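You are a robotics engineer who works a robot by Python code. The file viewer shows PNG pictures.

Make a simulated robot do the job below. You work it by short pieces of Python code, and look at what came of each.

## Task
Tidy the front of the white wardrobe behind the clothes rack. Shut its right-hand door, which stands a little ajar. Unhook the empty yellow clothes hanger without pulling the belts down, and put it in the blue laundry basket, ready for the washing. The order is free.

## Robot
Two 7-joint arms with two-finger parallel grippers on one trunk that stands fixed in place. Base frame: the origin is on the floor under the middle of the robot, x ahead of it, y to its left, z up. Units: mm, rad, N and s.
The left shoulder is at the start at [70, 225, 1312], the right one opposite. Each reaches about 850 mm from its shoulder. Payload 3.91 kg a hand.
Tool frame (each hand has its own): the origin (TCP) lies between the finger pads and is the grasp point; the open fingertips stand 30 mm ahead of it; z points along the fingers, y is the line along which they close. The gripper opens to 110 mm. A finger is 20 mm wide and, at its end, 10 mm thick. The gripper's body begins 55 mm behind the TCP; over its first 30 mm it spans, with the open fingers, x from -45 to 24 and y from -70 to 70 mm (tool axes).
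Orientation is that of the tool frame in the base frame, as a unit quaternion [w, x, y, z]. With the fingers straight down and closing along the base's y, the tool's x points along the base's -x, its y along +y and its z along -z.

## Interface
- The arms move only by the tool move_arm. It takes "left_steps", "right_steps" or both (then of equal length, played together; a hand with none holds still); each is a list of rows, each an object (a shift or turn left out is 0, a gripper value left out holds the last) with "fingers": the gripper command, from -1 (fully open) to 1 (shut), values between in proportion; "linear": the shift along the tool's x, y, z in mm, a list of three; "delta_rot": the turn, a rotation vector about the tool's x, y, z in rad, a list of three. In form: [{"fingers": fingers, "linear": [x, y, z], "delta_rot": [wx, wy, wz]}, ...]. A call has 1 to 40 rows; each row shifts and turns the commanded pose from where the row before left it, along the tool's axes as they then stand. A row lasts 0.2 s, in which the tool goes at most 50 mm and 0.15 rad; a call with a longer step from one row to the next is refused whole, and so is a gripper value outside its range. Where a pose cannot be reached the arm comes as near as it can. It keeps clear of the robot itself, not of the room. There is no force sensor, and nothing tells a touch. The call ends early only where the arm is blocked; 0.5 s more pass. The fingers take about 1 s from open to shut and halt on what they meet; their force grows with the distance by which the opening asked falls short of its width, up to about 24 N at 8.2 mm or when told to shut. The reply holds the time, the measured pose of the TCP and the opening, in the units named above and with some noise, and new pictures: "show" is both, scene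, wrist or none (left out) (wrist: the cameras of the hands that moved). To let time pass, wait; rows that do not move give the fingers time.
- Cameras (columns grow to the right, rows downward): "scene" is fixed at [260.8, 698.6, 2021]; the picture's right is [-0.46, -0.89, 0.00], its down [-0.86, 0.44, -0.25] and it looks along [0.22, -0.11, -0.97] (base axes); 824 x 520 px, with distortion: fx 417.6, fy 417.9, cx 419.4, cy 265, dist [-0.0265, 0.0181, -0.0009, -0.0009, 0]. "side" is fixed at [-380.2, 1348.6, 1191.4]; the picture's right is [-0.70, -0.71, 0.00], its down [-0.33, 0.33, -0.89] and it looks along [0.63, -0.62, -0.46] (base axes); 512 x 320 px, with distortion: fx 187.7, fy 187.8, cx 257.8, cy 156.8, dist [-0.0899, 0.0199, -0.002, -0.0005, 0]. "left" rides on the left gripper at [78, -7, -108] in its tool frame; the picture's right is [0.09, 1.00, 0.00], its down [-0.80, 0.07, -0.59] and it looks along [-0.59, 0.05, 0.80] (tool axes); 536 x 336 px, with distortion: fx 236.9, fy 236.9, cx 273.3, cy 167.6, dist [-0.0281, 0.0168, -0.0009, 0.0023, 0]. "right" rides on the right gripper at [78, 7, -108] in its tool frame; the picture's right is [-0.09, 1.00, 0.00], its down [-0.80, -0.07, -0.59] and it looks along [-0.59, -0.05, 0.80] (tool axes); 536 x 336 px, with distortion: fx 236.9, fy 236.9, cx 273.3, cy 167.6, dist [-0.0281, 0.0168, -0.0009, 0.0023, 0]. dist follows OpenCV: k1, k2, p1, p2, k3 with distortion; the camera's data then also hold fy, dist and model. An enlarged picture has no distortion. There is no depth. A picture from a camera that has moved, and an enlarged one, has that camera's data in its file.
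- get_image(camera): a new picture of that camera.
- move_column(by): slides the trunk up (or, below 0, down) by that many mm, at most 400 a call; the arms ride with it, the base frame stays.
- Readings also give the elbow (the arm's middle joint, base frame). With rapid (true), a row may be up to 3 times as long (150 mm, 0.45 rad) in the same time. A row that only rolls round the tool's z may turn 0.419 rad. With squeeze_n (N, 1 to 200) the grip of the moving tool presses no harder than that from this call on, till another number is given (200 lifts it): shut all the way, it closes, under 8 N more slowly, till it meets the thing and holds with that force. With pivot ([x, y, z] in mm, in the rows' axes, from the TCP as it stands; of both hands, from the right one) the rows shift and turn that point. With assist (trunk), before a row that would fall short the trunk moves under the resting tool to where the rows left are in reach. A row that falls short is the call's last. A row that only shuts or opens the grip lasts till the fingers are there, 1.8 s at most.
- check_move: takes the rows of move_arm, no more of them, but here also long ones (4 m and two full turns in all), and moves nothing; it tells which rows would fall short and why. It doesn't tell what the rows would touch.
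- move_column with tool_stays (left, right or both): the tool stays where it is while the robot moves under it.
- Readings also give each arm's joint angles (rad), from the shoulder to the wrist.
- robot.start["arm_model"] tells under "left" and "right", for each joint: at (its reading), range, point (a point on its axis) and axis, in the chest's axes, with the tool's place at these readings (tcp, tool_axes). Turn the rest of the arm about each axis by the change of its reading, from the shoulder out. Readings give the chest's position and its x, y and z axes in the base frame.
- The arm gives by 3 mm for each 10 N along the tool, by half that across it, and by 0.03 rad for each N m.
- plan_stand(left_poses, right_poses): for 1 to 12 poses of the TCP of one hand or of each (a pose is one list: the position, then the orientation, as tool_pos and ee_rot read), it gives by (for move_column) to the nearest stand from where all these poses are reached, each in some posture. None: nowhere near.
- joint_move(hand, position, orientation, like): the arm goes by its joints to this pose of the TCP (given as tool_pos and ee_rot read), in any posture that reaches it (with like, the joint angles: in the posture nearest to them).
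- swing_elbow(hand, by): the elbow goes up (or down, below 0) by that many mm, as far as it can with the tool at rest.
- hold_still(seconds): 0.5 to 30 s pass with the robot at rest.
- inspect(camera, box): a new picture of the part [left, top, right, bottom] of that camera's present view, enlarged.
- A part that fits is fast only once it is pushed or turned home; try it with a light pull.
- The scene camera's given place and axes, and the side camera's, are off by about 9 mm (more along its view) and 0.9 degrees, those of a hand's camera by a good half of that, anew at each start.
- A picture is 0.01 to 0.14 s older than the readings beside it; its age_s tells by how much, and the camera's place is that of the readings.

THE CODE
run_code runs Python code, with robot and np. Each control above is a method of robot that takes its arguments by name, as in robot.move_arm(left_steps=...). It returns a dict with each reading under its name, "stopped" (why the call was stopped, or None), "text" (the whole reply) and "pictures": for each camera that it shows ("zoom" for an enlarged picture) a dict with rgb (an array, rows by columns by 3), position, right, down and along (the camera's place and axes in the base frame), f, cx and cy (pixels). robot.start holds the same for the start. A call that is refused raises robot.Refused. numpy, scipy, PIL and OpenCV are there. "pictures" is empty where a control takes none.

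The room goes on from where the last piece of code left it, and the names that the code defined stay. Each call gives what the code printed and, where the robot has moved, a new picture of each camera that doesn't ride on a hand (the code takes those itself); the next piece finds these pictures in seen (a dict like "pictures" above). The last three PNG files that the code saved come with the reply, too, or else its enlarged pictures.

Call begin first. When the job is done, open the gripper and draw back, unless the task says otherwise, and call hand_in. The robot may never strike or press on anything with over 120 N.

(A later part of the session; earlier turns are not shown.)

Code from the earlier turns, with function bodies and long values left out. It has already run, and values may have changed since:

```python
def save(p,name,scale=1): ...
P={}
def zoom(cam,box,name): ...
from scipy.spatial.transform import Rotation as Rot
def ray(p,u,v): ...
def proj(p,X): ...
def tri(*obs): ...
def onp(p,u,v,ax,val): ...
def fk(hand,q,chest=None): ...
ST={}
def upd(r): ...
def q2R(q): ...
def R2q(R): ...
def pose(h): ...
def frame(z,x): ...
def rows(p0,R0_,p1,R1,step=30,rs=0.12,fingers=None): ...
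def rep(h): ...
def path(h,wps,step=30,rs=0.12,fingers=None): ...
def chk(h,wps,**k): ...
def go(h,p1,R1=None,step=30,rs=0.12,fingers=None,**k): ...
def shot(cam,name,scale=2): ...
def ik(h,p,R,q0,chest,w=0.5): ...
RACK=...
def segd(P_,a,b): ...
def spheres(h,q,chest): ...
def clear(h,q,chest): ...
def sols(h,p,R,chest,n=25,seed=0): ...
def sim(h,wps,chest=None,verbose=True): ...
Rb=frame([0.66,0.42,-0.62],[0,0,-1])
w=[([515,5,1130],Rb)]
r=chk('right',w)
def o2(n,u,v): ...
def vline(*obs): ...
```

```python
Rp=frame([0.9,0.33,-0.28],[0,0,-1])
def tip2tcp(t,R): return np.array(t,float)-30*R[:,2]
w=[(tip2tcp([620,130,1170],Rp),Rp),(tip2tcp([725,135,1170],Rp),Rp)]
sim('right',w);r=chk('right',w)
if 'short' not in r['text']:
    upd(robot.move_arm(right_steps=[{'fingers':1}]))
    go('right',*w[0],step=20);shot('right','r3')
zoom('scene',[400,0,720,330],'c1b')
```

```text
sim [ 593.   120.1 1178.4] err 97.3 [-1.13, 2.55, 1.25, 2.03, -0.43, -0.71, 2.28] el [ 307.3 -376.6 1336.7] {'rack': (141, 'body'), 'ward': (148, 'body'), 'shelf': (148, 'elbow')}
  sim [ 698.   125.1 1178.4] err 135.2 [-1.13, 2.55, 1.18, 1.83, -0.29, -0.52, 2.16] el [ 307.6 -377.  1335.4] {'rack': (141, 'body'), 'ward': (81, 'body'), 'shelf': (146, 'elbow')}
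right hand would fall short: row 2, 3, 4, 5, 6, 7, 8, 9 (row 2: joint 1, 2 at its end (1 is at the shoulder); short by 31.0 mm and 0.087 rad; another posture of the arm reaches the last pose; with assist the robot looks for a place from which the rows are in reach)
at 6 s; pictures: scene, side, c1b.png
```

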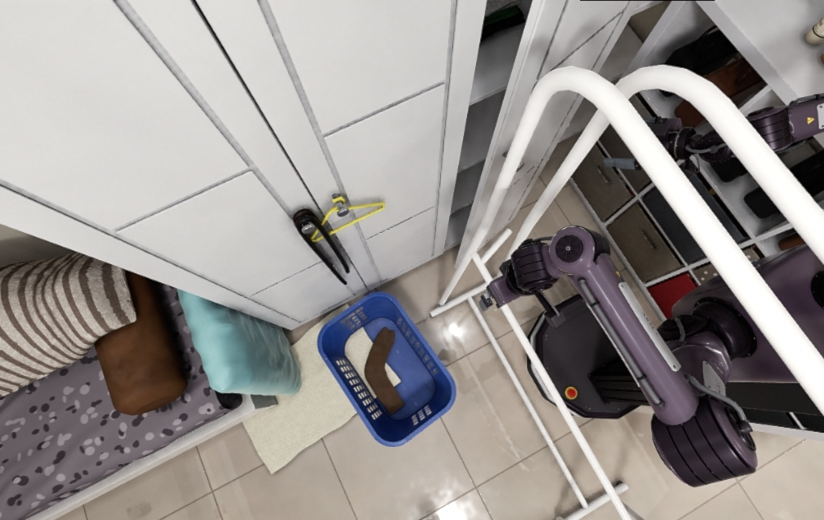

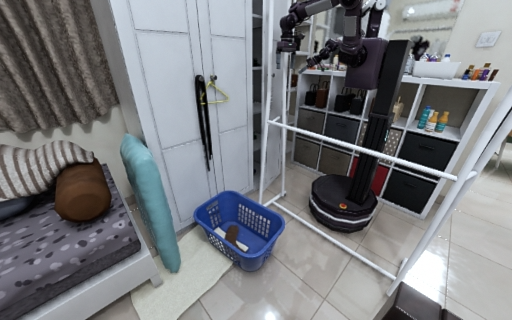

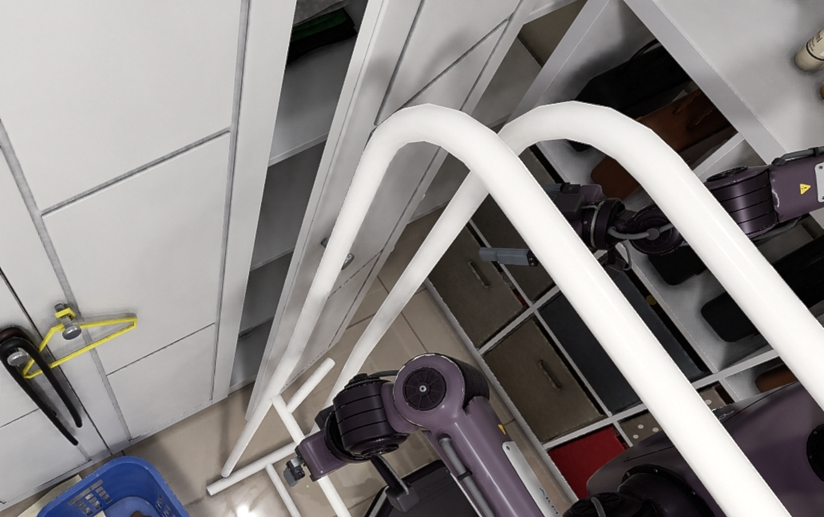

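```python
def clear(h,q,chest):
    S,N=spheres(h,q,chest);o={}
    d=np.min([segd(S[:,:3],a,b) for a,b in RACK],0)-S[:,3]-16;o['rack']=(int(d.min()),N[d.argmin()])
    d=712-S[:,0]-S[:,3];o['ward']=(int(d.min()),N[d.argmin()])
    if h=='right':
        d=np.hypot(np.maximum(S[:,1]+455,0),np.maximum(S[:,2]-1085,0))-S[:,3];o['shelf']=(int(d.min()),N[d.argmin()])
        d=np.hypot(np.maximum(S[:,1]+490,0),np.maximum(S[:,2]-1300,0))-S[:,3];o['bottles']=(int(d.min()),N[d.argmin()])
    return o
def jsim(h,qs,chest=None):
    chest=ST['chest position'] if chest is None else chest
    for a,b in zip(qs[:-1],qs[1:]):
        a=np.array(a);b=np.array(b);worst={};tt=[]
        for s in np.linspace(0,1,15):
            q=a+(b-a)*s;tt.append(fk(h,q,chest)[0])
            for k,v in clear(h,q,chest).items():
                if k not in worst or v[0]<worst[k][0]:worst[k]=v
        t,T,pts,_=fk(h,b,chest);tt=np.array(tt)
        print(np.round(b,2).tolist(),'tcp',t,'z',np.round(T[:,2],2).tolist(),'el',pts[3],'\n    box',tt.min(0),tt.max(0),worst)
ch=ST['chest position']
Rl=frame([0.75,0.35,-0.5],[0,0,1])
print('left look');sols('left',[480,620,1150],Rl,ch,12)
Rl2=frame([0.75,0.35,-0.5],[0,0,-1])
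print('left look cam below');sols('left',[480,620,1150],Rl2,ch,12)
print('right push');sols('right',tip2tcp([725,135,1170],Rp),Rp,ch,12)
zoom('side',[290,30,420,110],'s7');zoom('side',[380,20,512,110],'s8');zoom('scene',[724,0,824,140],'c5')
```

```text
left look
[0.05, 2.48, -0.79, 1.91, 0.09, -0.11, -0.66] el [  71.9  421.6 1460.5] {'rack': (82, 'elbow'), 'ward': (236, 'body')}
[0.92, 0.15, 1.25, 1.81, -1.16, -1.59, -2.98] el [ 309.3  289.3 1060.3] {'rack': (102, 'elbow'), 'ward': (236, 'body')}
[0.81, 0.08, 1.08, 1.9, -0.3, -1.56, 2.64] el [ 293.2  267.3 1034. ] {'rack': (113, 'elbow'), 'ward': (236, 'body')}
[0.75, 2.06, -0.88, 1.89, -0.48, -0.18, -1.08] el [  -6.8  498.6 1333.3] {'rack': (124, 'body'), 'ward': (236, 'body')}
[-0.78, 1.21, 1.22, 1.83, -0.99, -0.43, -1.48] el [  13.1  513.5 1163.9] {'rack': (124, 'body'), 'ward': (236, 'body')}
[0.2, 0.83, 0.87, 1.76, -1.42, -0.85, -1.82] el [ 122.6  457.3 1046.7] {'rack': (124, 'body'), 'ward': (236, 'body')}
[2.22, 1.92, -1.83, 1.84, -0.95, -0.4, -1.44] el [   7.5  515.2 1177.5] {'rack': (124, 'body'), 'ward': (236, 'body')}
[0.13, 0.87, 0.87, 1.77, -1.38, -0.79, -1.78] el [ 108.   466.  1054.2] {'rack': (124, 'body'), 'ward': (236, 'body')}
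[0.13, 0.87, 0.87, 1.77, -1.38, -0.79, -1.78] el [ 108.   465.9 1054.2] {'rack': (124, 'body'), 'ward': (236, 'body')}
[0.34, 2.27, -0.77, 1.9, -0.19, -0.12, -0.87] el [  22.6  464.9 1408.4] {'rack': (124, 'body'), 'ward': (236, 'body')}
left look cam below
[0.57, 2.14, -0.82, 1.9, -0.37, -0.15, 2.14] el [   1.6  487.3 1364.2] {'rack': (124, 'body'), 'ward': (236, 'body')}
[1.69, 1.9, -1.46, 1.86, -0.81, -0.32, 1.8] el [  -6.3  516.9 1224.8] {'rack': (124, 'body'), 'ward': (236, 'body')}
[2.07, 0.02, 1.7, 1.81, 1.16, -0.57, -2.98] el [ 334.9  253.1 1372.8] {'rack': (70, 'elbow'), 'ward': (236, 'body')}
[-0.49, 1.15, 1.05, 1.82, -1.08, -0.5, 1.59] el [  29.   507.4 1133.6] {'rack': (124, 'body'), 'ward': (236, 'body')}
[0.24, 0.8, 0.87, 1.75, -1.45, -0.87, 1.31] el [ 130.9  452.3 1043. ] {'rack': (124, 'body'), 'ward': (236, 'body')}
[1.64, 0.01, 1.35, 1.75, 1.45, -0.87, -2.75] el [ 369.2  249.4 1258.5] {'rack': (35, 'elbow'), 'ward': (236, 'body')}
[1.05, 1.97, -1.04, 1.88, -0.62, -0.23, 1.96] el [ -11.8  509.4 1290.9] {'rack': (124, 'body'), 'ward': (236, 'body')}
right push
[1.5, 0.17, -1.4, 1.34, -0.45, -0.81, 1.73] el [ 369.1 -255.  1215.5] {'rack': (100, 'body'), 'ward': (31, 'body'), 'shelf': (163, 'elbow'), 'bottles': (159, 'elbow')}
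[1.0, -0.03, -0.84, 1.37, -0.04, -0.96, 0.72] el [ 330.3 -200.7 1082.2] {'rack': (100, 'body'), 'ward': (31, 'body'), 'shelf': (179, 'elbow'), 'bottles': (206, 'upper')}
[1.16, 0.08, -1.01, 1.36, -0.22, -0.94, 1.1] el [ 350.6 -231.3 1122.8] {'rack': (100, 'body'), 'ward': (31, 'body'), 'shelf': (151, 'elbow'), 'bottles': (183, 'elbow')}
at 6 s; pictures: s7.png, s8.png, c5.png
```

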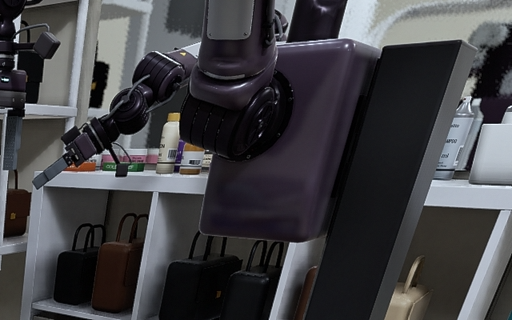

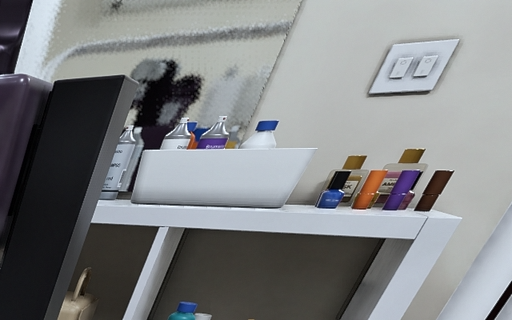

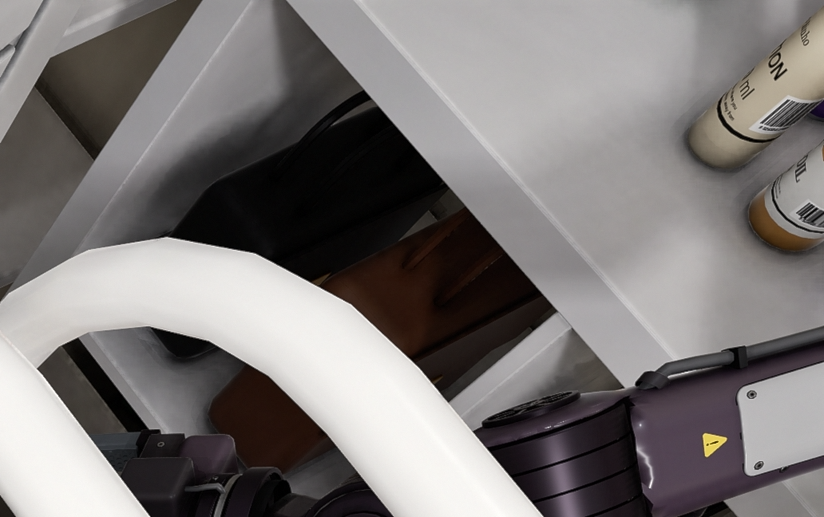

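```python
for n,uv in [('s7',(465,97)),('s7',(455,180)),('s7',(173,113)),('s7',(166,172)),('s8',(222,116)),('s8',(200,207))]:
    print(n,uv,onp(P[n],*uv,1,-560),onp(P[n],*uv,1,-700))
for uv in [(366,150),(420,145),(480,140)]: print(onp(P['s4'],*uv,1,-600))
ql=np.array(ST['left_joint angles'])
Rl=frame([0.8,0.4,-0.1],[0,0,1])
ss=sols('left',[500,620,1150],Rl,ch,20)
```

```text
s7 (465, 97) [-105.9 -560.  1265.6] [ -85.7 -700.  1271.1]
s7 (455, 180) [-138.1 -560.  1115.2] [-120.3 -700.  1109.6]
s7 (173, 113) [ 492.  -560.  1250.4] [ 556.  -700.  1254.7]
s7 (166, 172) [ 482.7 -560.  1112.4] [ 546.  -700.  1106.6]
s8 (222, 116) [-258.3 -560.  1278.1] [-249.4 -700.  1284.5]
s8 (200, 207) [-283.8 -560.  1106.3] [-276.8 -700.  1100.1]
[ 483.1 -600.  1219.1]
[ 278.4 -600.  1233.7]
[  84.9 -600.  1245.8]
[-0.34, 2.51, -0.86, 1.9, 0.71, -0.7, -0.7] el [ 161.1  415.5 1447.3] {'rack': (94, 'elbow'), 'ward': (223, 'body')}
[0.49, 0.12, 1.12, 1.89, -0.83, -0.85, -2.98] el [219.2 279.8 976.1] {'rack': (115, 'body'), 'ward': (223, 'body')}
[0.77, -0.03, 1.31, 1.89, -0.87, -0.99, 2.98] el [ 284.9  235.2 1021.2] {'rack': (115, 'body'), 'ward': (223, 'body')}
[-0.36, 0.78, 0.82, 1.93, -0.38, -0.5, -2.16] el [  12.3  448.4 1037.8] {'rack': (115, 'body'), 'ward': (223, 'body')}
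[-0.42, 0.83, 0.82, 1.93, -0.34, -0.49, -2.11] el [   4.1  457.  1050.9] {'rack': (115, 'body'), 'ward': (223, 'body')}
[0.07, 0.43, 0.9, 1.91, -0.64, -0.64, -2.55] el [103.4 366.9 968.1] {'rack': (88, 'elbow'), 'ward': (223, 'body')}
[2.1, 2.04, -2.09, 1.94, -0.07, -0.45, -1.77] el [ -27.6  501.9 1162.5] {'rack': (115, 'body'), 'ward': (223, 'body')}
[-0.22, 0.68, 0.82, 1.93, -0.46, -0.54, -2.27] el [  35.3  425.9 1009.8] {'rack': (115, 'body'), 'ward': (223, 'body')}
[-0.14, 0.61, 0.83, 1.92, -0.51, -0.56, -2.35] el [ 51.7 410.9 995.3] {'rack': (115, 'body'), 'ward': (223, 'body')}
[0.54, 2.04, -1.08, 1.93, 0.34, -0.49, -1.27] el [  17.2  502.4 1338.4] {'rack': (115, 'body'), 'ward': (223, 'body')}
[0.19, 2.16, -0.92, 1.93, 0.46, -0.54, -1.11] el [  52.9  484.7 1384.5] {'rack': (115, 'body'), 'ward': (223, 'body')}
[1.64, -0.2, 1.75, 1.94, 0.21, -1.25, 1.2] el [ 368.1  186.9 1250.2] {'rack': (44, 'elbow'), 'ward': (223, 'body')}
[-0.67, 0.97, 0.88, 1.94, -0.21, -0.46, -1.95] el [ -17.   482.  1100.2] {'rack': (115, 'body'), 'ward': (223, 'body')}
[1.86, 1.99, -1.95, 1.94, 0.01, -0.44, -1.68] el [ -27.6  508.  1194.7] {'rack': (115, 'body'), 'ward': (223, 'body')}
at 6 s; pictures: none, as the robot has not moved
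```

```python
qsL=[ql,[0.29,2.2,-0.55,1.8,-0.7,0.5,0.9],[0.2,1.9,-0.55,1.7,-0.2,0.1,-0.3],[0.0,1.57,0.0,1.55,-0.2,-0.1,-1.2],[-0.2,1.25,0.45,1.65,-0.3,-0.3,-1.7],[-0.35,0.95,0.7,1.85,-0.35,-0.4,-2.1]]
jsim('left',qsL)
print('high');jsim('left',qsL[-2:],[4,1,1430])
```

```text
[0.29, 2.2, -0.55, 1.8, -0.7, 0.5, 0.9] tcp [ 435.5  546.5 1102.3] z [0.45, -0.05, -0.89] el [  38.4  474.9 1397.9] 
    box [ 322.7  453.3 1102.3] [ 435.5  546.5 1185.1] {'rack': (83, 'elbow'), 'ward': (240, 'body')}
[0.2, 1.9, -0.55, 1.7, -0.2, 0.1, -0.3] tcp [ 560.   553.7 1083. ] z [0.84, 0.0, -0.55] el [  69.7  513.5 1320.7] 
    box [ 435.5  546.5 1083. ] [ 560.   553.7 1102.3] {'rack': (95, 'body'), 'ward': (158, 'body')}
[0.0, 1.57, 0.0, 1.55, -0.2, -0.1, -1.2] tcp [ 633.6  576.4 1180.7] z [0.97, 0.12, -0.2] el [  90.6  526.3 1231.8] 
    box [ 560.   544.8 1083. ] [ 633.6  576.4 1180.7] {'rack': (85, 'body'), 'ward': (108, 'body')}
[-0.2, 1.25, 0.45, 1.65, -0.3, -0.3, -1.7] tcp [ 604.   597.7 1185.3] z [0.96, 0.26, -0.12] el [  71.3  513.7 1143.8] 
    box [ 604.   571.4 1180.7] [ 634.   597.7 1185.4] {'rack': (99, 'body'), 'ward': (107, 'body')}
[-0.35, 0.95, 0.7, 1.85, -0.35, -0.4, -2.1] tcp [ 545.1  593.6 1154.7] z [0.94, 0.32, -0.11] el [  29.1  477.9 1072.5] 
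    box [ 545.1  590.1 1154.7] [ 604.   597.7 1185.3] {'rack': (89, 'body'), 'ward': (132, 'body')}
high
[-0.35, 0.95, 0.7, 1.85, -0.35, -0.4, -2.1] tcp [ 545.   593.  1353.2] z [0.94, 0.32, -0.11] el [  29.   477.3 1271. ] 
    box [ 545.   589.5 1353.2] [ 603.9  597.1 1383.8] {'rack': (89, 'body'), 'ward': (132, 'body')}
at 6 s; pictures: none, as the robot has not moved
```

```python
qsL=[ql,[0.29,2.2,-0.55,1.8,-0.7,0.5,0.9],[0.25,1.9,-0.6,1.72,-0.3,0.1,-0.3],[0.2,1.57,-0.15,1.68,-0.5,-0.3,-1.2],[-0.1,1.25,0.35,1.72,-0.5,-0.4,-1.7],[-0.35,0.95,0.7,1.9,-0.4,-0.45,-2.1]]
jsim('left',qsL)
def jgo(h,q):
    t,T,_,_=fk(h,q,ST['chest position'])
    T=Rot.from_matrix(T).as_matrix()
    r=upd(robot.joint_move(hand=h,position=[float(a) for a in t],orientation=R2q(T),like=[float(a) for a in q]))
    rep(h);e=np.abs(np.array(ST[h+'_joint angles'])-q).max();print('   joint dev %.2f'%e,'t',ST['clock']);return e
for q in qsL[1:3]:
    if jgo('left',q)>0.25:break
```

```text
[0.29, 2.2, -0.55, 1.8, -0.7, 0.5, 0.9] tcp [ 435.5  546.5 1102.3] z [0.45, -0.05, -0.89] el [  38.4  474.9 1397.9] 
    box [ 322.7  453.3 1102.3] [ 435.5  546.5 1185.1] {'rack': (83, 'elbow'), 'ward': (240, 'body')}
[0.25, 1.9, -0.6, 1.72, -0.3, 0.1, -0.3] tcp [ 539.6  556.9 1059.6] z [0.78, 0.02, -0.63] el [  65.   513.8 1319.7] 
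    box [ 435.5  546.5 1059.6] [ 539.6  556.9 1102.3] {'rack': (96, 'body'), 'ward': (171, 'body')}
[0.2, 1.57, -0.15, 1.68, -0.5, -0.3, -1.2] tcp [ 611.7  546.1 1137.1] z [0.89, 0.2, -0.41] el [  90.6  526.3 1232.8] 
    box [ 539.6  540.7 1059.6] [ 611.7  556.9 1137.1] {'rack': (69, 'body'), 'ward': (118, 'body')}
[-0.1, 1.25, 0.35, 1.72, -0.5, -0.4, -1.7] tcp [ 606.3  550.1 1145.7] z [0.93, 0.21, -0.29] el [  80.7  513.2 1142.5] 
    box [ 606.3  530.3 1137.1] [ 619.8  550.1 1145.8] {'rack': (58, 'hand'), 'ward': (115, 'body')}
[-0.35, 0.95, 0.7, 1.9, -0.4, -0.45, -2.1] tcp [ 544.7  573.5 1153. ] z [0.94, 0.31, -0.15] el [  29.1  477.9 1072.5] 
    box [ 544.7  547.6 1145.7] [ 606.3  573.5 1153. ] {'rack': (57, 'body'), 'ward': (129, 'body')}
left pos [ 436.2  546.4 1102.1] z [0.45, -0.05, -0.89] x [-0.47, 0.83, -0.29] w 110.1 
  elbow [31.4, 474.8, 1398.4] q [0.32, 2.2, -0.56, 1.81, -0.71, 0.5, 0.89] chest [3.7, 1.8, 1231.3] stopped None
   joint dev 0.03 t 8.0
left pos [ 538.1  556.7 1058. ] z [0.78, 0.02, -0.63] x [0.32, 0.85, 0.41] w 110.1 
  elbow [63.3, 507.7, 1325.9] q [0.24, 1.93, -0.61, 1.73, -0.27, 0.11, -0.28] chest [3.6, 2.8, 1232.2] stopped None
   joint dev 0.03 t 9.9
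at 10 s; pictures: scene, side
```

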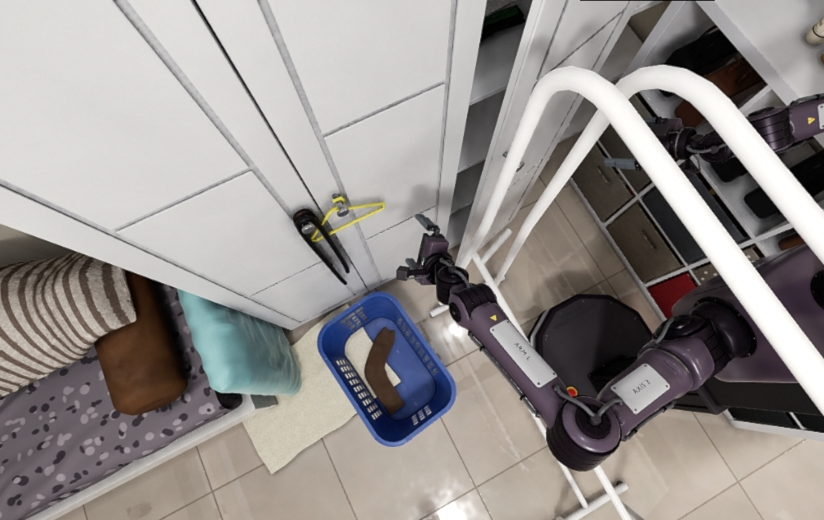

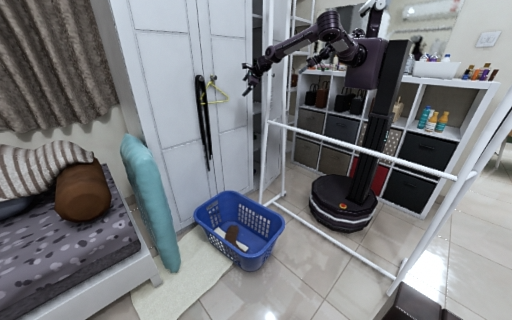

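```python
qs=[ST['left_joint angles'],[0.1,1.72,-0.45,1.68,-0.2,-0.3,-0.9],[-0.05,1.4,0.0,1.65,-0.4,-0.55,-1.5],[-0.35,1.0,0.6,1.82,-0.4,-0.55,-2.05]]
jsim('left',qs)
for q in qs[1:]:
    if jgo('left',q)>0.25:break
shot('left','l1')
```

```text
[0.1, 1.72, -0.45, 1.68, -0.2, -0.3, -0.9] tcp [ 575.5  584.2 1043.7] z [0.84, 0.28, -0.47] el [  84.3  525.4 1270.3] 
    box [ 535.7  558.2 1043.7] [ 575.5  584.2 1063.1] {'rack': (92, 'body'), 'ward': (143, 'body')}
[-0.05, 1.4, 0.0, 1.65, -0.4, -0.55, -1.5] tcp [ 593.3  585.3 1052.3] z [0.8, 0.4, -0.44] el [  87.6  523.1 1180.8] 
    box [ 575.5  574.1 1043.7] [ 596.2  585.3 1052.3] {'rack': (71, 'wr'), 'ward': (123, 'body')}
[-0.35, 1.0, 0.6, 1.82, -0.4, -0.55, -2.05] tcp [ 547.4  595.5 1095.6] z [0.87, 0.39, -0.29] el [  33.6  486.1 1083.6] 
    box [ 547.4  565.1 1052.3] [ 595.2  595.5 1095.6] {'rack': (66, 'wr'), 'ward': (124, 'body')}
left pos [ 576.   583.7 1043.5] z [0.84, 0.27, -0.47] x [0.31, 0.48, 0.82] w 110.1 
  elbow [84.3, 523.4, 1276.7] q [0.11, 1.75, -0.48, 1.69, -0.18, -0.29, -0.88] chest [3.7, 2.8, 1232.5] stopped None
   joint dev 0.03 t 11.2
left pos [ 593.6  585.7 1052.6] z [0.8, 0.4, -0.45] x [0.4, 0.19, 0.89] w 110.1 
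  elbow [84.7, 524.1, 1200.1] q [-0.11, 1.46, 0.01, 1.66, -0.38, -0.54, -1.44] chest [3.5, 3.3, 1235.3] stopped None
   joint dev 0.06 t 13.4
left pos [ 547.4  594.7 1097.8] z [0.87, 0.39, -0.29] x [0.31, 0.02, 0.95] w 110.1 
  elbow [20.9, 500.0, 1121.3] q [-0.55, 1.13, 0.69, 1.84, -0.35, -0.52, -1.91] chest [3.7, 1.9, 1231.7] stopped None
   joint dev 0.20 t 15.9
at 16 s; pictures: scene, side, l1.png
```

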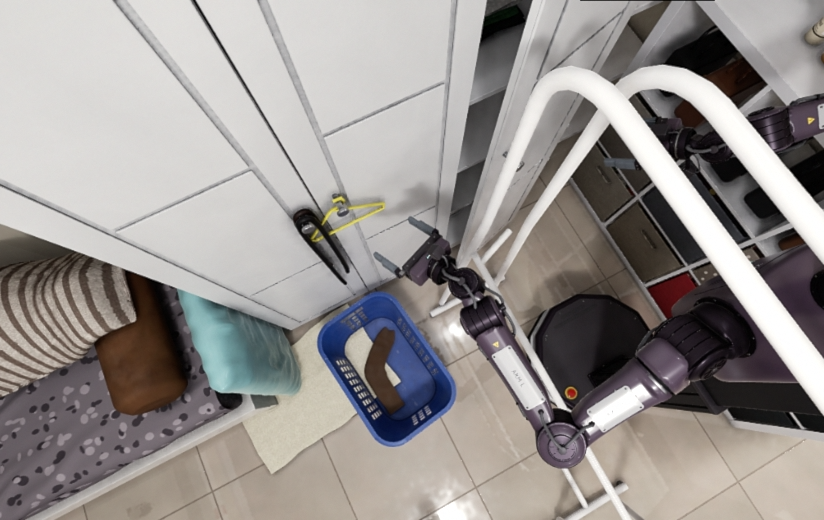

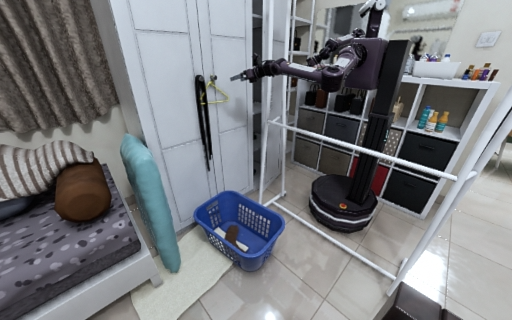

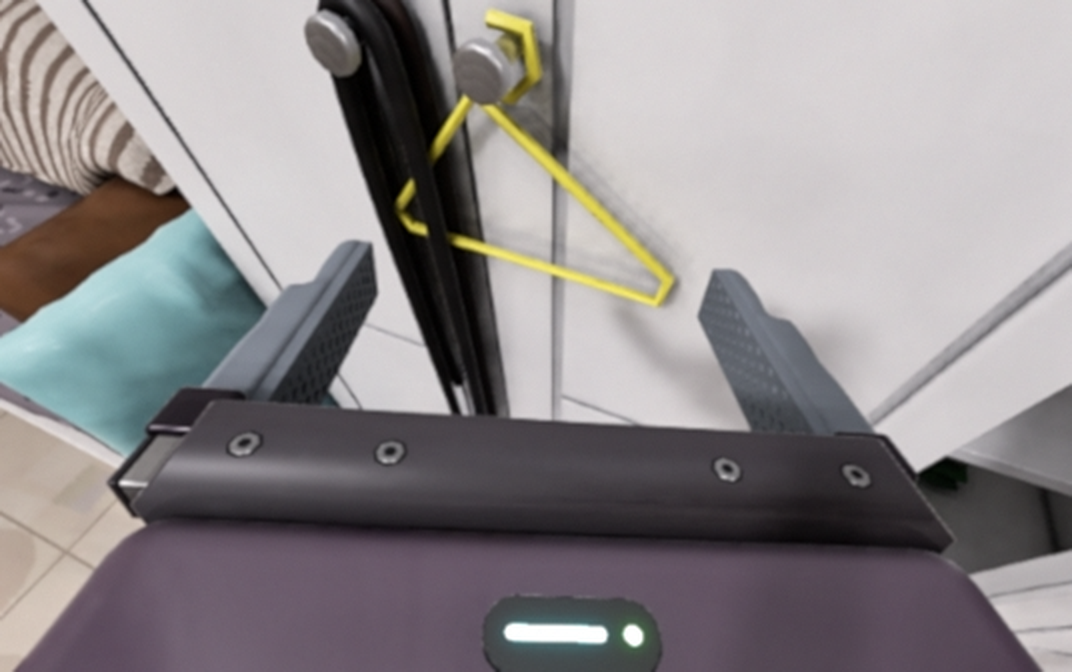

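```python
zoom('left',[140,0,360,165],'l1z')
qsR=[ST['right_joint angles'],[-0.5,2.2,0.65,2.1,-0.5,-0.25,2.3],[-0.05,1.75,0.1,2.05,-0.3,-0.25,1.8],[0.35,1.35,-0.35,2.05,-0.2,-0.4,1.4],[0.8,0.85,-0.8,2.15,-0.2,-0.8,1.2],[1.1,0.4,-1.05,2.15,-0.25,-1.1,1.2]]
jsim('right',qsR,[4,1,1425])
jsim('left',[ST['left_joint angles']]*2,[4,1,1425])
```

```text
[-0.5, 2.2, 0.65, 2.1, -0.5, -0.25, 2.3] tcp [ 589.1 -186.  1395.4] z [0.85, 0.26, -0.47] el [ 173.2 -459.9 1581.4] 
    box [ 507.4 -186.  1329.9] [ 589.1    4.4 1395.4] {'rack': (182, 'body'), 'ward': (137, 'body'), 'shelf': (336, 'cam'), 'bottles': (191, 'upper')}
[-0.05, 1.75, 0.1, 2.05, -0.3, -0.25, 1.8] tcp [ 598.2 -340.7 1397.1] z [0.95, 0.17, -0.27] el [  92.9 -519.3 1479.6] 
    box [ 589.1 -340.7 1395.4] [ 598.2 -186.  1410.2] {'rack': (347, 'body'), 'ward': (135, 'body'), 'shelf': (245, 'cam'), 'bottles': (100, 'cam')}
[0.35, 1.35, -0.35, 2.05, -0.2, -0.4, 1.4] tcp [ 612.9 -309.7 1353.9] z [0.97, 0.18, -0.15] el [ 113.  -515.6 1363.8] 
    box [ 598.2 -350.5 1353.9] [ 612.9 -309.7 1397.1] {'rack': (422, 'upper'), 'ward': (128, 'body'), 'shelf': (203, 'elbow'), 'bottles': (-11, 'elbow')}
[0.8, 0.85, -0.8, 2.15, -0.2, -0.8, 1.2] tcp [ 591.2  -84.8 1379.4] z [0.93, 0.35, -0.1] el [ 230.2 -440.3 1290.2] 
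    box [ 591.2 -309.7 1349.7] [ 616.2  -84.8 1379.4] {'rack': (253, 'body'), 'ward': (123, 'body'), 'shelf': (130, 'elbow'), 'bottles': (-63, 'elbow')}
[1.1, 0.4, -1.05, 2.15, -0.25, -1.1, 1.2] tcp [ 499.2  103.2 1444.8] z [0.84, 0.54, -0.06] el [ 327.5 -325.2 1306.5] 
    box [ 499.2  -84.8 1379.4] [ 591.2  103.2 1444.8] {'rack': (107, 'body'), 'ward': (139, 'body'), 'shelf': (129, 'elbow'), 'bottles': (-25, 'elbow')}
[-0.55, 1.13, 0.69, 1.84, -0.35, -0.52, -1.91] tcp [ 544.   594.4 1296.5] z [0.88, 0.39, -0.29] el [  22.7  502.  1316.9] 
    box [ 544.   594.4 1296.5] [ 544.   594.4 1296.5] {'rack': (87, 'body'), 'ward': (181, 'body')}
at 16 s; pictures: l1z.png
```

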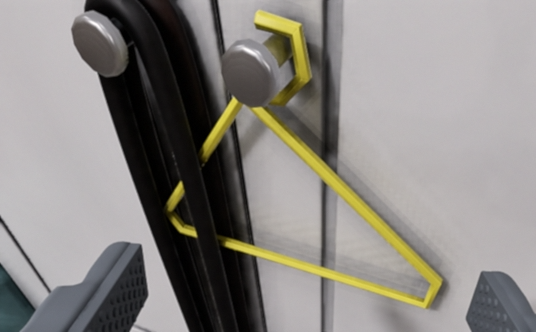

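```python
qsR=[ST['right_joint angles'],[-0.5,2.2,0.65,2.15,-0.5,-0.25,2.3],[0.3,1.78,-0.25,2.15,-0.3,-0.25,1.9],[1.6,1.36,-1.55,2.15,-0.2,-0.35,1.8],[1.75,0.95,-1.65,2.2,-0.4,-0.6,1.9],[1.75,0.6,-1.55,2.2,-0.6,-0.8,2.1]]
jsim('right',qsR,[4,1,1430])
```

```text
[-0.5, 2.2, 0.65, 2.15, -0.5, -0.25, 2.3] tcp [ 572.6 -170.8 1387.7] z [0.82, 0.29, -0.49] el [ 173.2 -459.9 1586.4] 
    box [ 507.4 -170.8 1334.9] [ 572.6    4.4 1387.7] {'rack': (182, 'body'), 'ward': (150, 'body'), 'shelf': (338, 'cam'), 'bottles': (195, 'upper')}
[0.3, 1.78, -0.25, 2.15, -0.3, -0.25, 1.9] tcp [ 570.9 -328.7 1397.3] z [0.94, 0.19, -0.29] el [  71.7 -518.9 1490.8] 
    box [ 570.8 -328.7 1387.7] [ 578.  -170.8 1408.9] {'rack': (334, 'body'), 'ward': (150, 'body'), 'shelf': (253, 'cam'), 'bottles': (115, 'elbow')}
[1.6, 1.36, -1.55, 2.15, -0.2, -0.35, 1.8] tcp [ 590.6 -194.3 1407.4] z [0.9, 0.41, -0.14] el [ 152.6 -513.6 1433.3] 
    box [ 570.9 -331.6 1393.3] [ 590.6 -194.3 1407.4] {'rack': (368, 'body'), 'ward': (136, 'body'), 'shelf': (247, 'cam'), 'bottles': (47, 'elbow')}
[1.75, 0.95, -1.65, 2.2, -0.4, -0.6, 1.9] tcp [ 547.8  -28.8 1386.7] z [0.81, 0.53, -0.25] el [ 258.2 -456.8 1463.2] 
    box [ 547.8 -194.3 1386.7] [ 590.6  -28.8 1407.4] {'rack': (216, 'body'), 'ward': (136, 'body'), 'shelf': (273, 'elbow'), 'bottles': (58, 'elbow')}
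[1.75, 0.6, -1.55, 2.2, -0.6, -0.8, 2.1] tcp [ 486.2   85.3 1398.1] z [0.76, 0.6, -0.24] el [ 324.9 -377.3 1477.5] 
    box [ 486.2  -28.8 1386.7] [ 547.8   85.3 1398.1] {'rack': (134, 'body'), 'ward': (165, 'body'), 'shelf': (303, 'elbow'), 'bottles': (91, 'elbow')}
at 16 s; pictures: none, as the robot has not moved
```

```python
r=upd(robot.move_column(by=200));rep('left')
shot('left','l2')
for q in qsR[1:]:
    if jgo('right',q)>0.3:break
shot('right','r4')
```

```text
left pos [ 548.8  596.4 1297.1] z [0.87, 0.39, -0.29] x [0.31, 0.02, 0.95] w 110.1 
  elbow [24.3, 502.5, 1325.0] q [-0.56, 1.13, 0.69, 1.84, -0.35, -0.52, -1.9] chest [5.6, 2.8, 1429.8] stopped None
right pos [ 574.  -170.3 1387.4] z [0.82, 0.3, -0.49] x [-0.45, -0.19, -0.87] w 110.0 
  elbow [174.2, -463.1, 1588.0] q [-0.49, 2.19, 0.64, 2.16, -0.5, -0.25, 2.3] chest [4.4, 1.1, 1431.4] stopped None
   joint dev 0.01 t 21.1
right pos [ 571.  -329.8 1397.3] z [0.94, 0.19, -0.29] x [-0.29, -0.02, -0.96] w 110.0 
  elbow [70.2, -519.5, 1494.2] q [0.35, 1.78, -0.29, 2.16, -0.31, -0.25, 1.9] chest [2.8, 0.4, 1430.8] stopped None
   joint dev 0.05 t 24.2
right pos [ 589.  -194.4 1408.3] z [0.9, 0.41, -0.14] x [-0.18, 0.07, -0.98] w 110.0 
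  elbow [148.9, -511.7, 1432.1] q [1.46, 1.38, -1.4, 2.17, -0.21, -0.36, 1.78] chest [5.2, 0.3, 1436.2] stopped None
   joint dev 0.15 t 27.1
right pos [ 550.3  -29.3 1394.1] z [0.81, 0.53, -0.25] x [-0.2, -0.14, -0.97] w 110.0 
  elbow [256.3, -458.4, 1469.3] q [1.77, 0.96, -1.66, 2.21, -0.39, -0.6, 1.91] chest [4.9, 2.0, 1436.0] stopped None
   joint dev 0.02 t 29.3
right pos [ 487.8   86.6 1404.5] z [0.76, 0.6, -0.24] x [-0.16, -0.18, -0.97] w 110.0 
  elbow [326.6, -378.5, 1474.7] q [1.71, 0.6, -1.5, 2.21, -0.64, -0.82, 2.1] chest [3.8, 2.1, 1436.5] stopped None
   joint dev 0.05 t 30.7
at 31 s; pictures: scene, side, l2.png, r4.png
```

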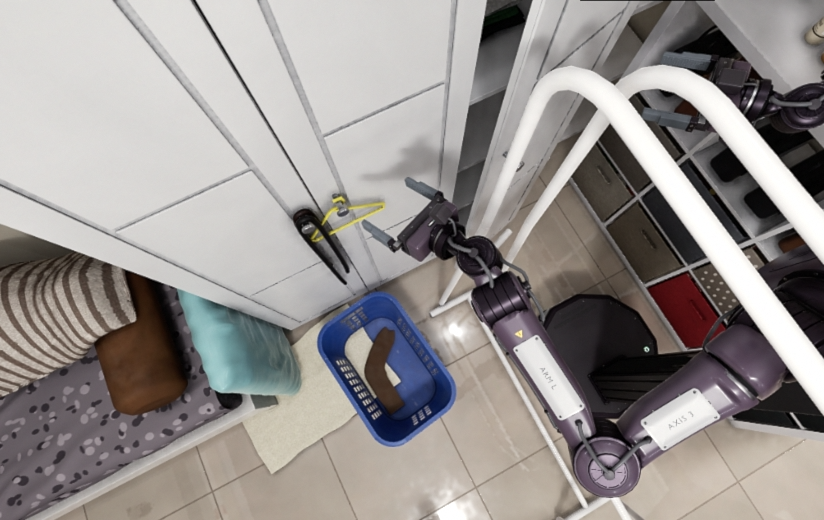

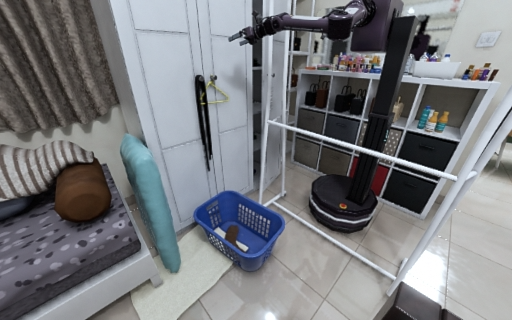

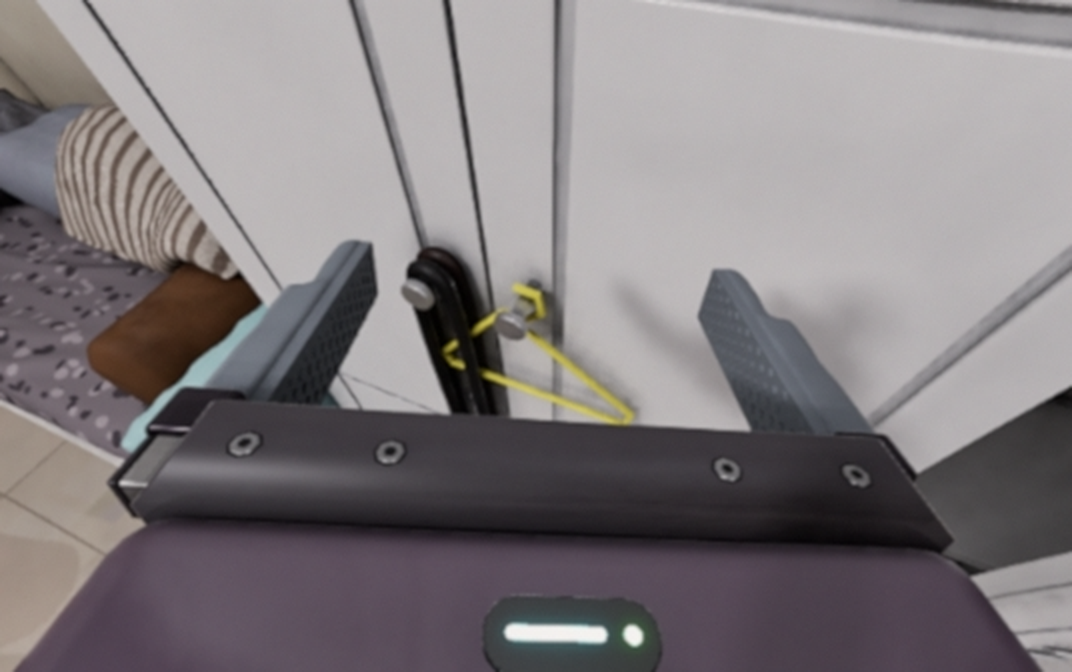

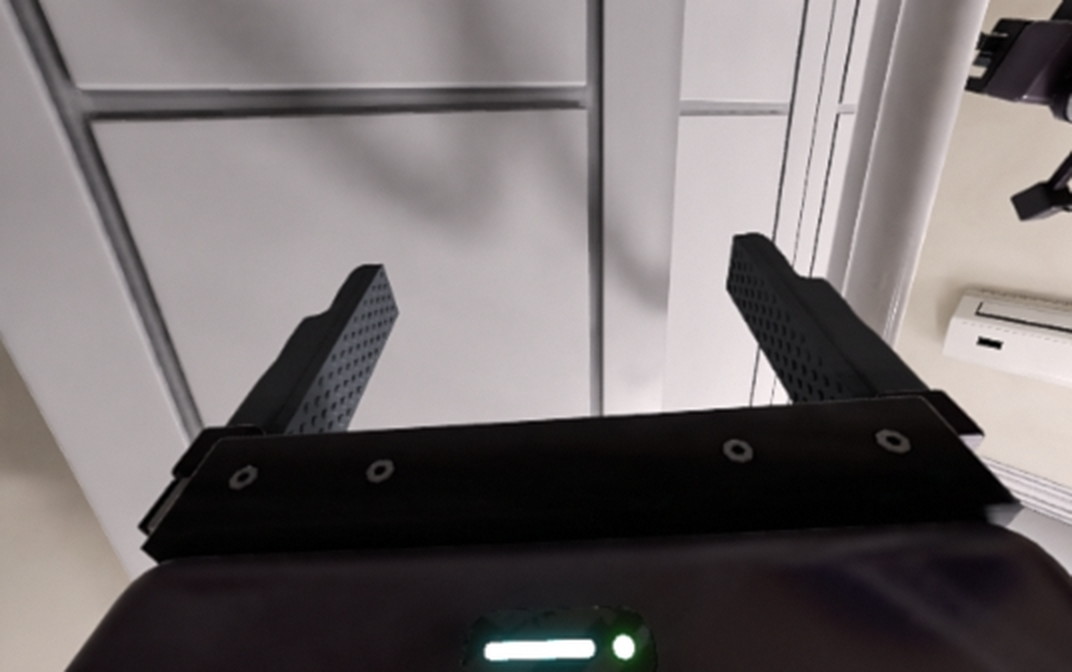

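```python
print('hknob',tri(o2('l1',480,73),o2('l2',511,325)))
print('bknob',tri(o2('l1',329,45),o2('l2',417,293)))
print('hR',tri(o2('l1',671,283),o2('l2',632,414)))
print('hL',tri(o2('l1',400,207),o2('l2',446,351)))
print('hooktip',tri(o2('l1',489,17),o2('l2',515,289)))
r=upd(robot.move_column(by=-110));rep('right')
Rp=frame([0.9,0.38,-0.2],[0,0,-1])
w=[(tip2tcp([610,140,1270],Rp),Rp),(tip2tcp([725,150,1270],Rp),Rp)]
sim('right',w);r=chk('right',w)
if 'short' not in r['text']:
    upd(robot.move_arm(right_steps=[{'fingers':1}]))
    go('right',*w[0],step=20);shot('right','r5')
```

```text
hknob (array([ 679.1,  690.1, 1096.4]), array([0., 0.]))
bknob (array([ 679. ,  782.6, 1096.3]), array([0.4, 0.4]))
hR (array([715. , 578.4, 957.2]), array([1., 1.]))
hL (array([705.1, 796.8, 964.7]), array([0.4, 0.4]))
hooktip (array([ 704.9,  697.3, 1111.2]), array([0.4, 0.4]))
right pos [ 486.3   86.8 1294.9] z [0.76, 0.6, -0.24] x [-0.16, -0.19, -0.97] w 110.0 
  elbow [325.0, -378.5, 1364.3] q [1.71, 0.6, -1.5, 2.21, -0.64, -0.81, 2.09] chest [3.4, 2.5, 1327.1] stopped None
  sim [ 582.9  128.6 1276. ] err 0.0 [1.65, 0.29, -1.58, 1.79, -0.54, -1.02, 2.09] el [ 361.7 -290.2 1352.6] {'rack': (42, 'body'), 'ward': (144, 'body'), 'shelf': (224, 'elbow'), 'bottles': (90, 'elbow')}
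  sim [ 697.9  138.6 1276. ] err 0.0 [1.69, 0.16, -1.69, 1.34, -0.33, -0.72, 1.94] el [ 367.4 -250.7 1360.1] {'rack': (42, 'body'), 'ward': (29, 'body'), 'shelf': (224, 'elbow'), 'bottles': (90, 'elbow')}
every row is in reach
right pos [ 583.2  128.6 1274.8] z [0.91, 0.38, -0.2] x [-0.18, -0.08, -0.98] w 0.0 
  elbow [361.5, -292.9, 1346.5] q [1.65, 0.29, -1.56, 1.8, -0.56, -1.04, 2.09] chest [4.9, 3.2, 1324.4] stopped None
at 36 s; pictures: scene, side, r5.png
```

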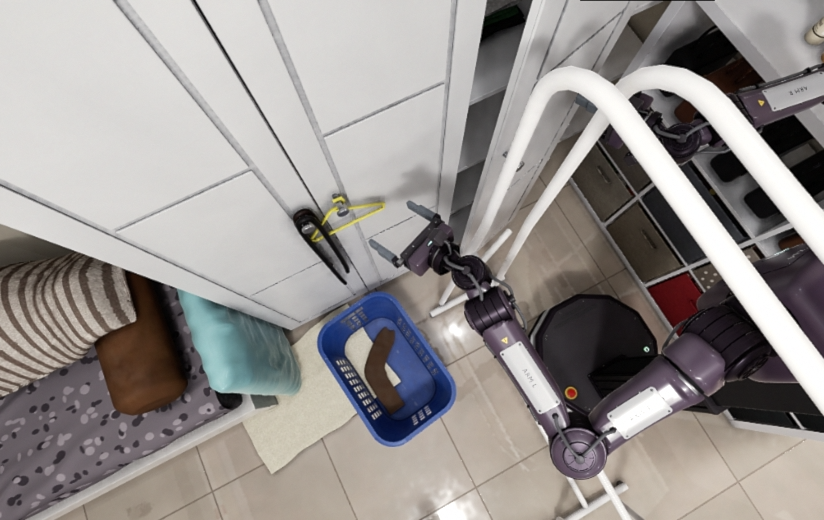

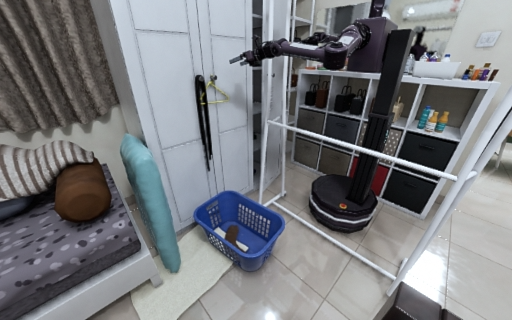

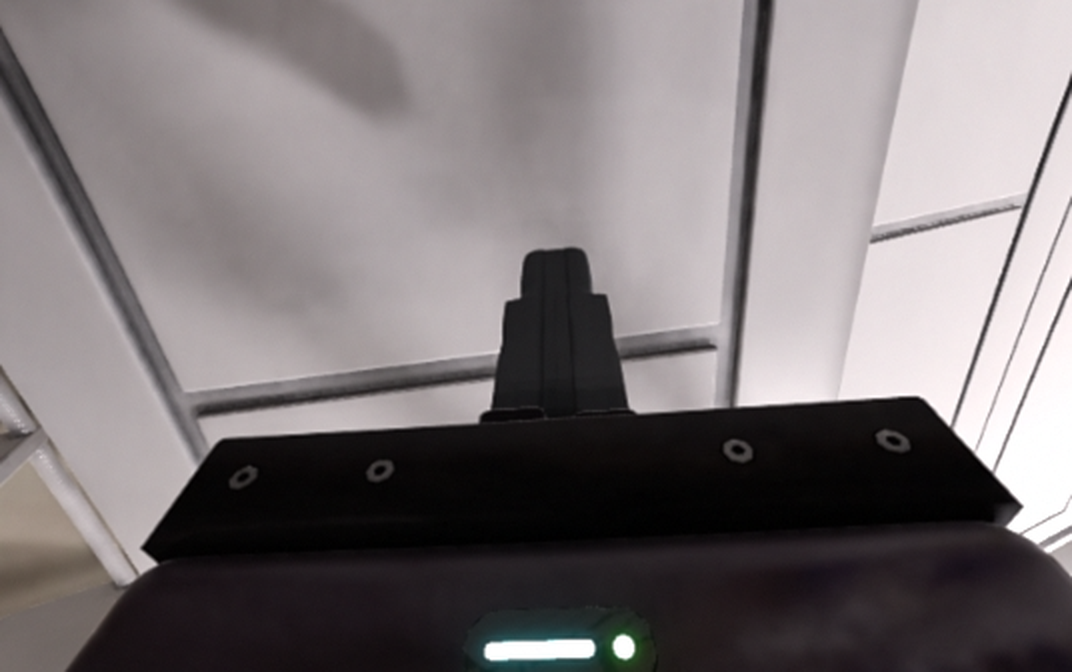

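```python
print(tri(o2('r4',85,105),o2('r5',190,403)),tri(o2('r4',594,97),o2('r5',728,335)))
go('right',tip2tcp([650,143,1270],Rp),Rp,step=15)
go('right',tip2tcp([700,148,1270],Rp),Rp,step=5);shot('right','r6')
zoom('scene',[400,0,720,330],'c1c')
```

```text
(array([ 715.4,  -11.7, 1330.7]), array([0., 0.])) (array([ 643.6,  249.9, 1330.9]), array([0.1, 0.1]))
right pos [ 623.8  132.  1277.4] z [0.9, 0.38, -0.2] x [-0.18, -0.08, -0.98] w 0.0 
  elbow [360.3, -288.8, 1359.7] q [1.69, 0.27, -1.63, 1.67, -0.46, -0.92, 2.04] chest [5.2, 3.3, 1324.0] stopped None
right pos [ 671.6  134.8 1275.8] z [0.9, 0.39, -0.2] x [-0.18, -0.08, -0.98] w 0.0 
  elbow [365.8, -270.6, 1362.1] q [1.7, 0.22, -1.67, 1.48, -0.37, -0.8, 1.98] chest [4.7, 3.2, 1324.4] stopped None
at 41 s; pictures: scene, side, r6.png, c1c.png
```

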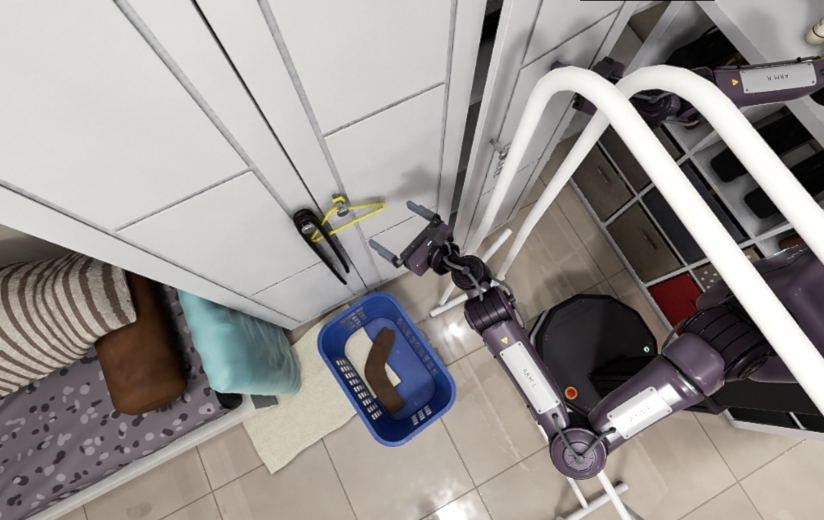

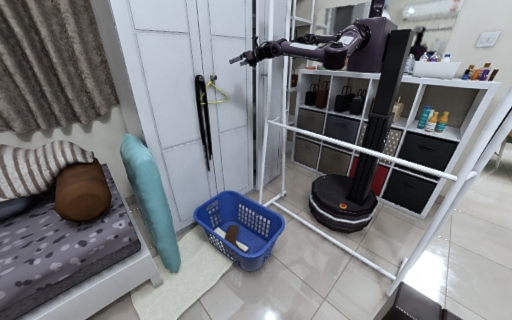

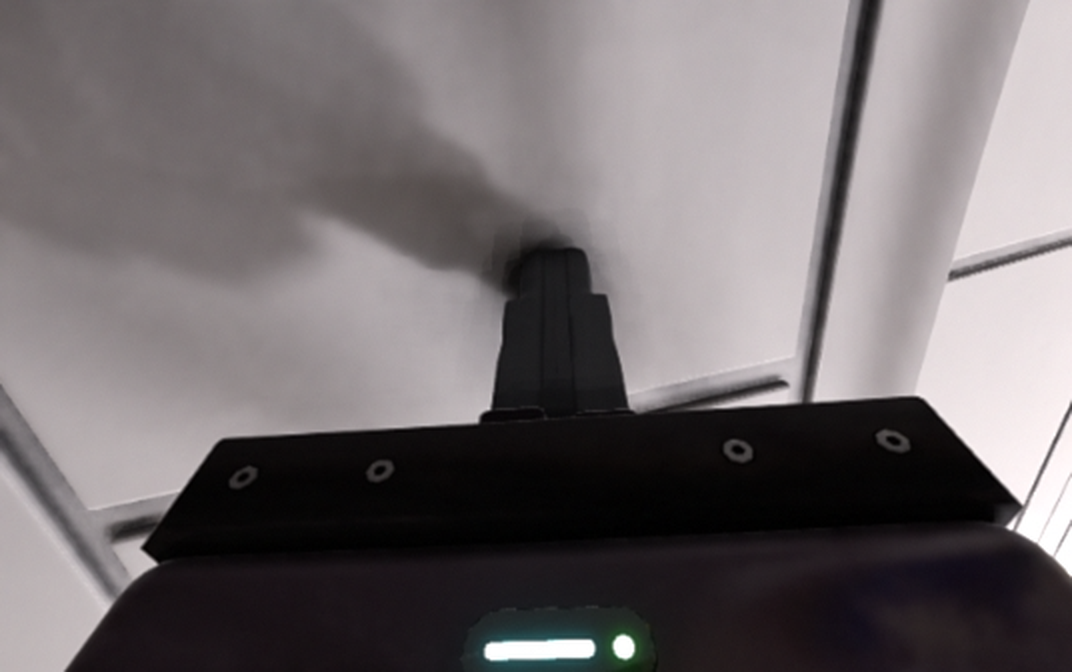

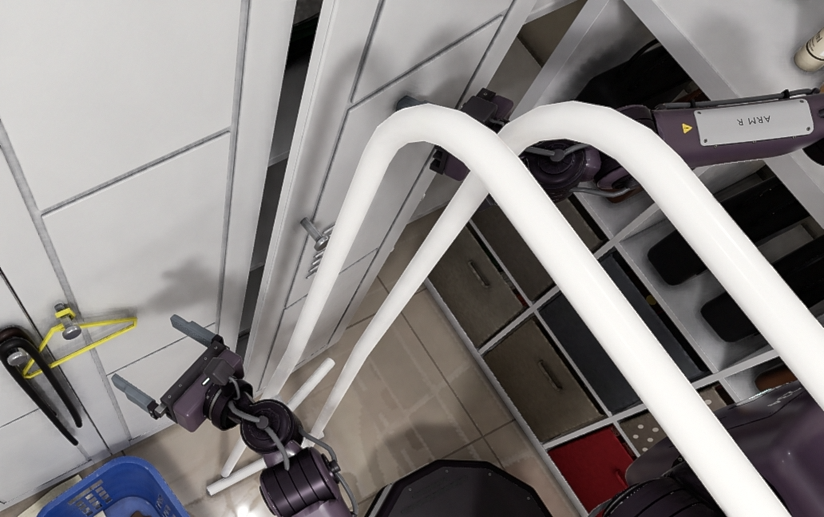

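```python
def tip(h): p,R=pose(h);return p+30*R[:,2]
go('right',tip2tcp([719,150,1270],Rp),Rp,step=4);print(tip('right'))
a=shot('right','r7')
def nudge(h,d,n=1,**k):
    p,R=pose(h)
    r=upd(robot.move_arm(**{h+'_steps':[{'linear':[float(x) for x in R.T@np.array(d,float)/n]}]*n},**k));return r
for i in range(2):
    nudge('right',[3,0,0]);print(tip('right'),ST['stopped'])
shot('right','r8')
zoom('scene',[400,0,720,330],'c1d')
```

```text
right pos [ 690.8  139.9 1276.8] z [0.9, 0.38, -0.2] x [-0.19, -0.08, -0.98] w 0.0 
  elbow [366.1, -257.7, 1364.0] q [1.7, 0.17, -1.68, 1.39, -0.35, -0.76, 1.96] chest [5.0, 3.6, 1327.9] stopped None
[ 717.9  151.2 1270.8]
[ 719.6  151.6 1269.6] None
[ 725.4  150.7 1268.7] None
at 43 s; pictures: scene, side, r7.png, r8.png, c1d.png
```

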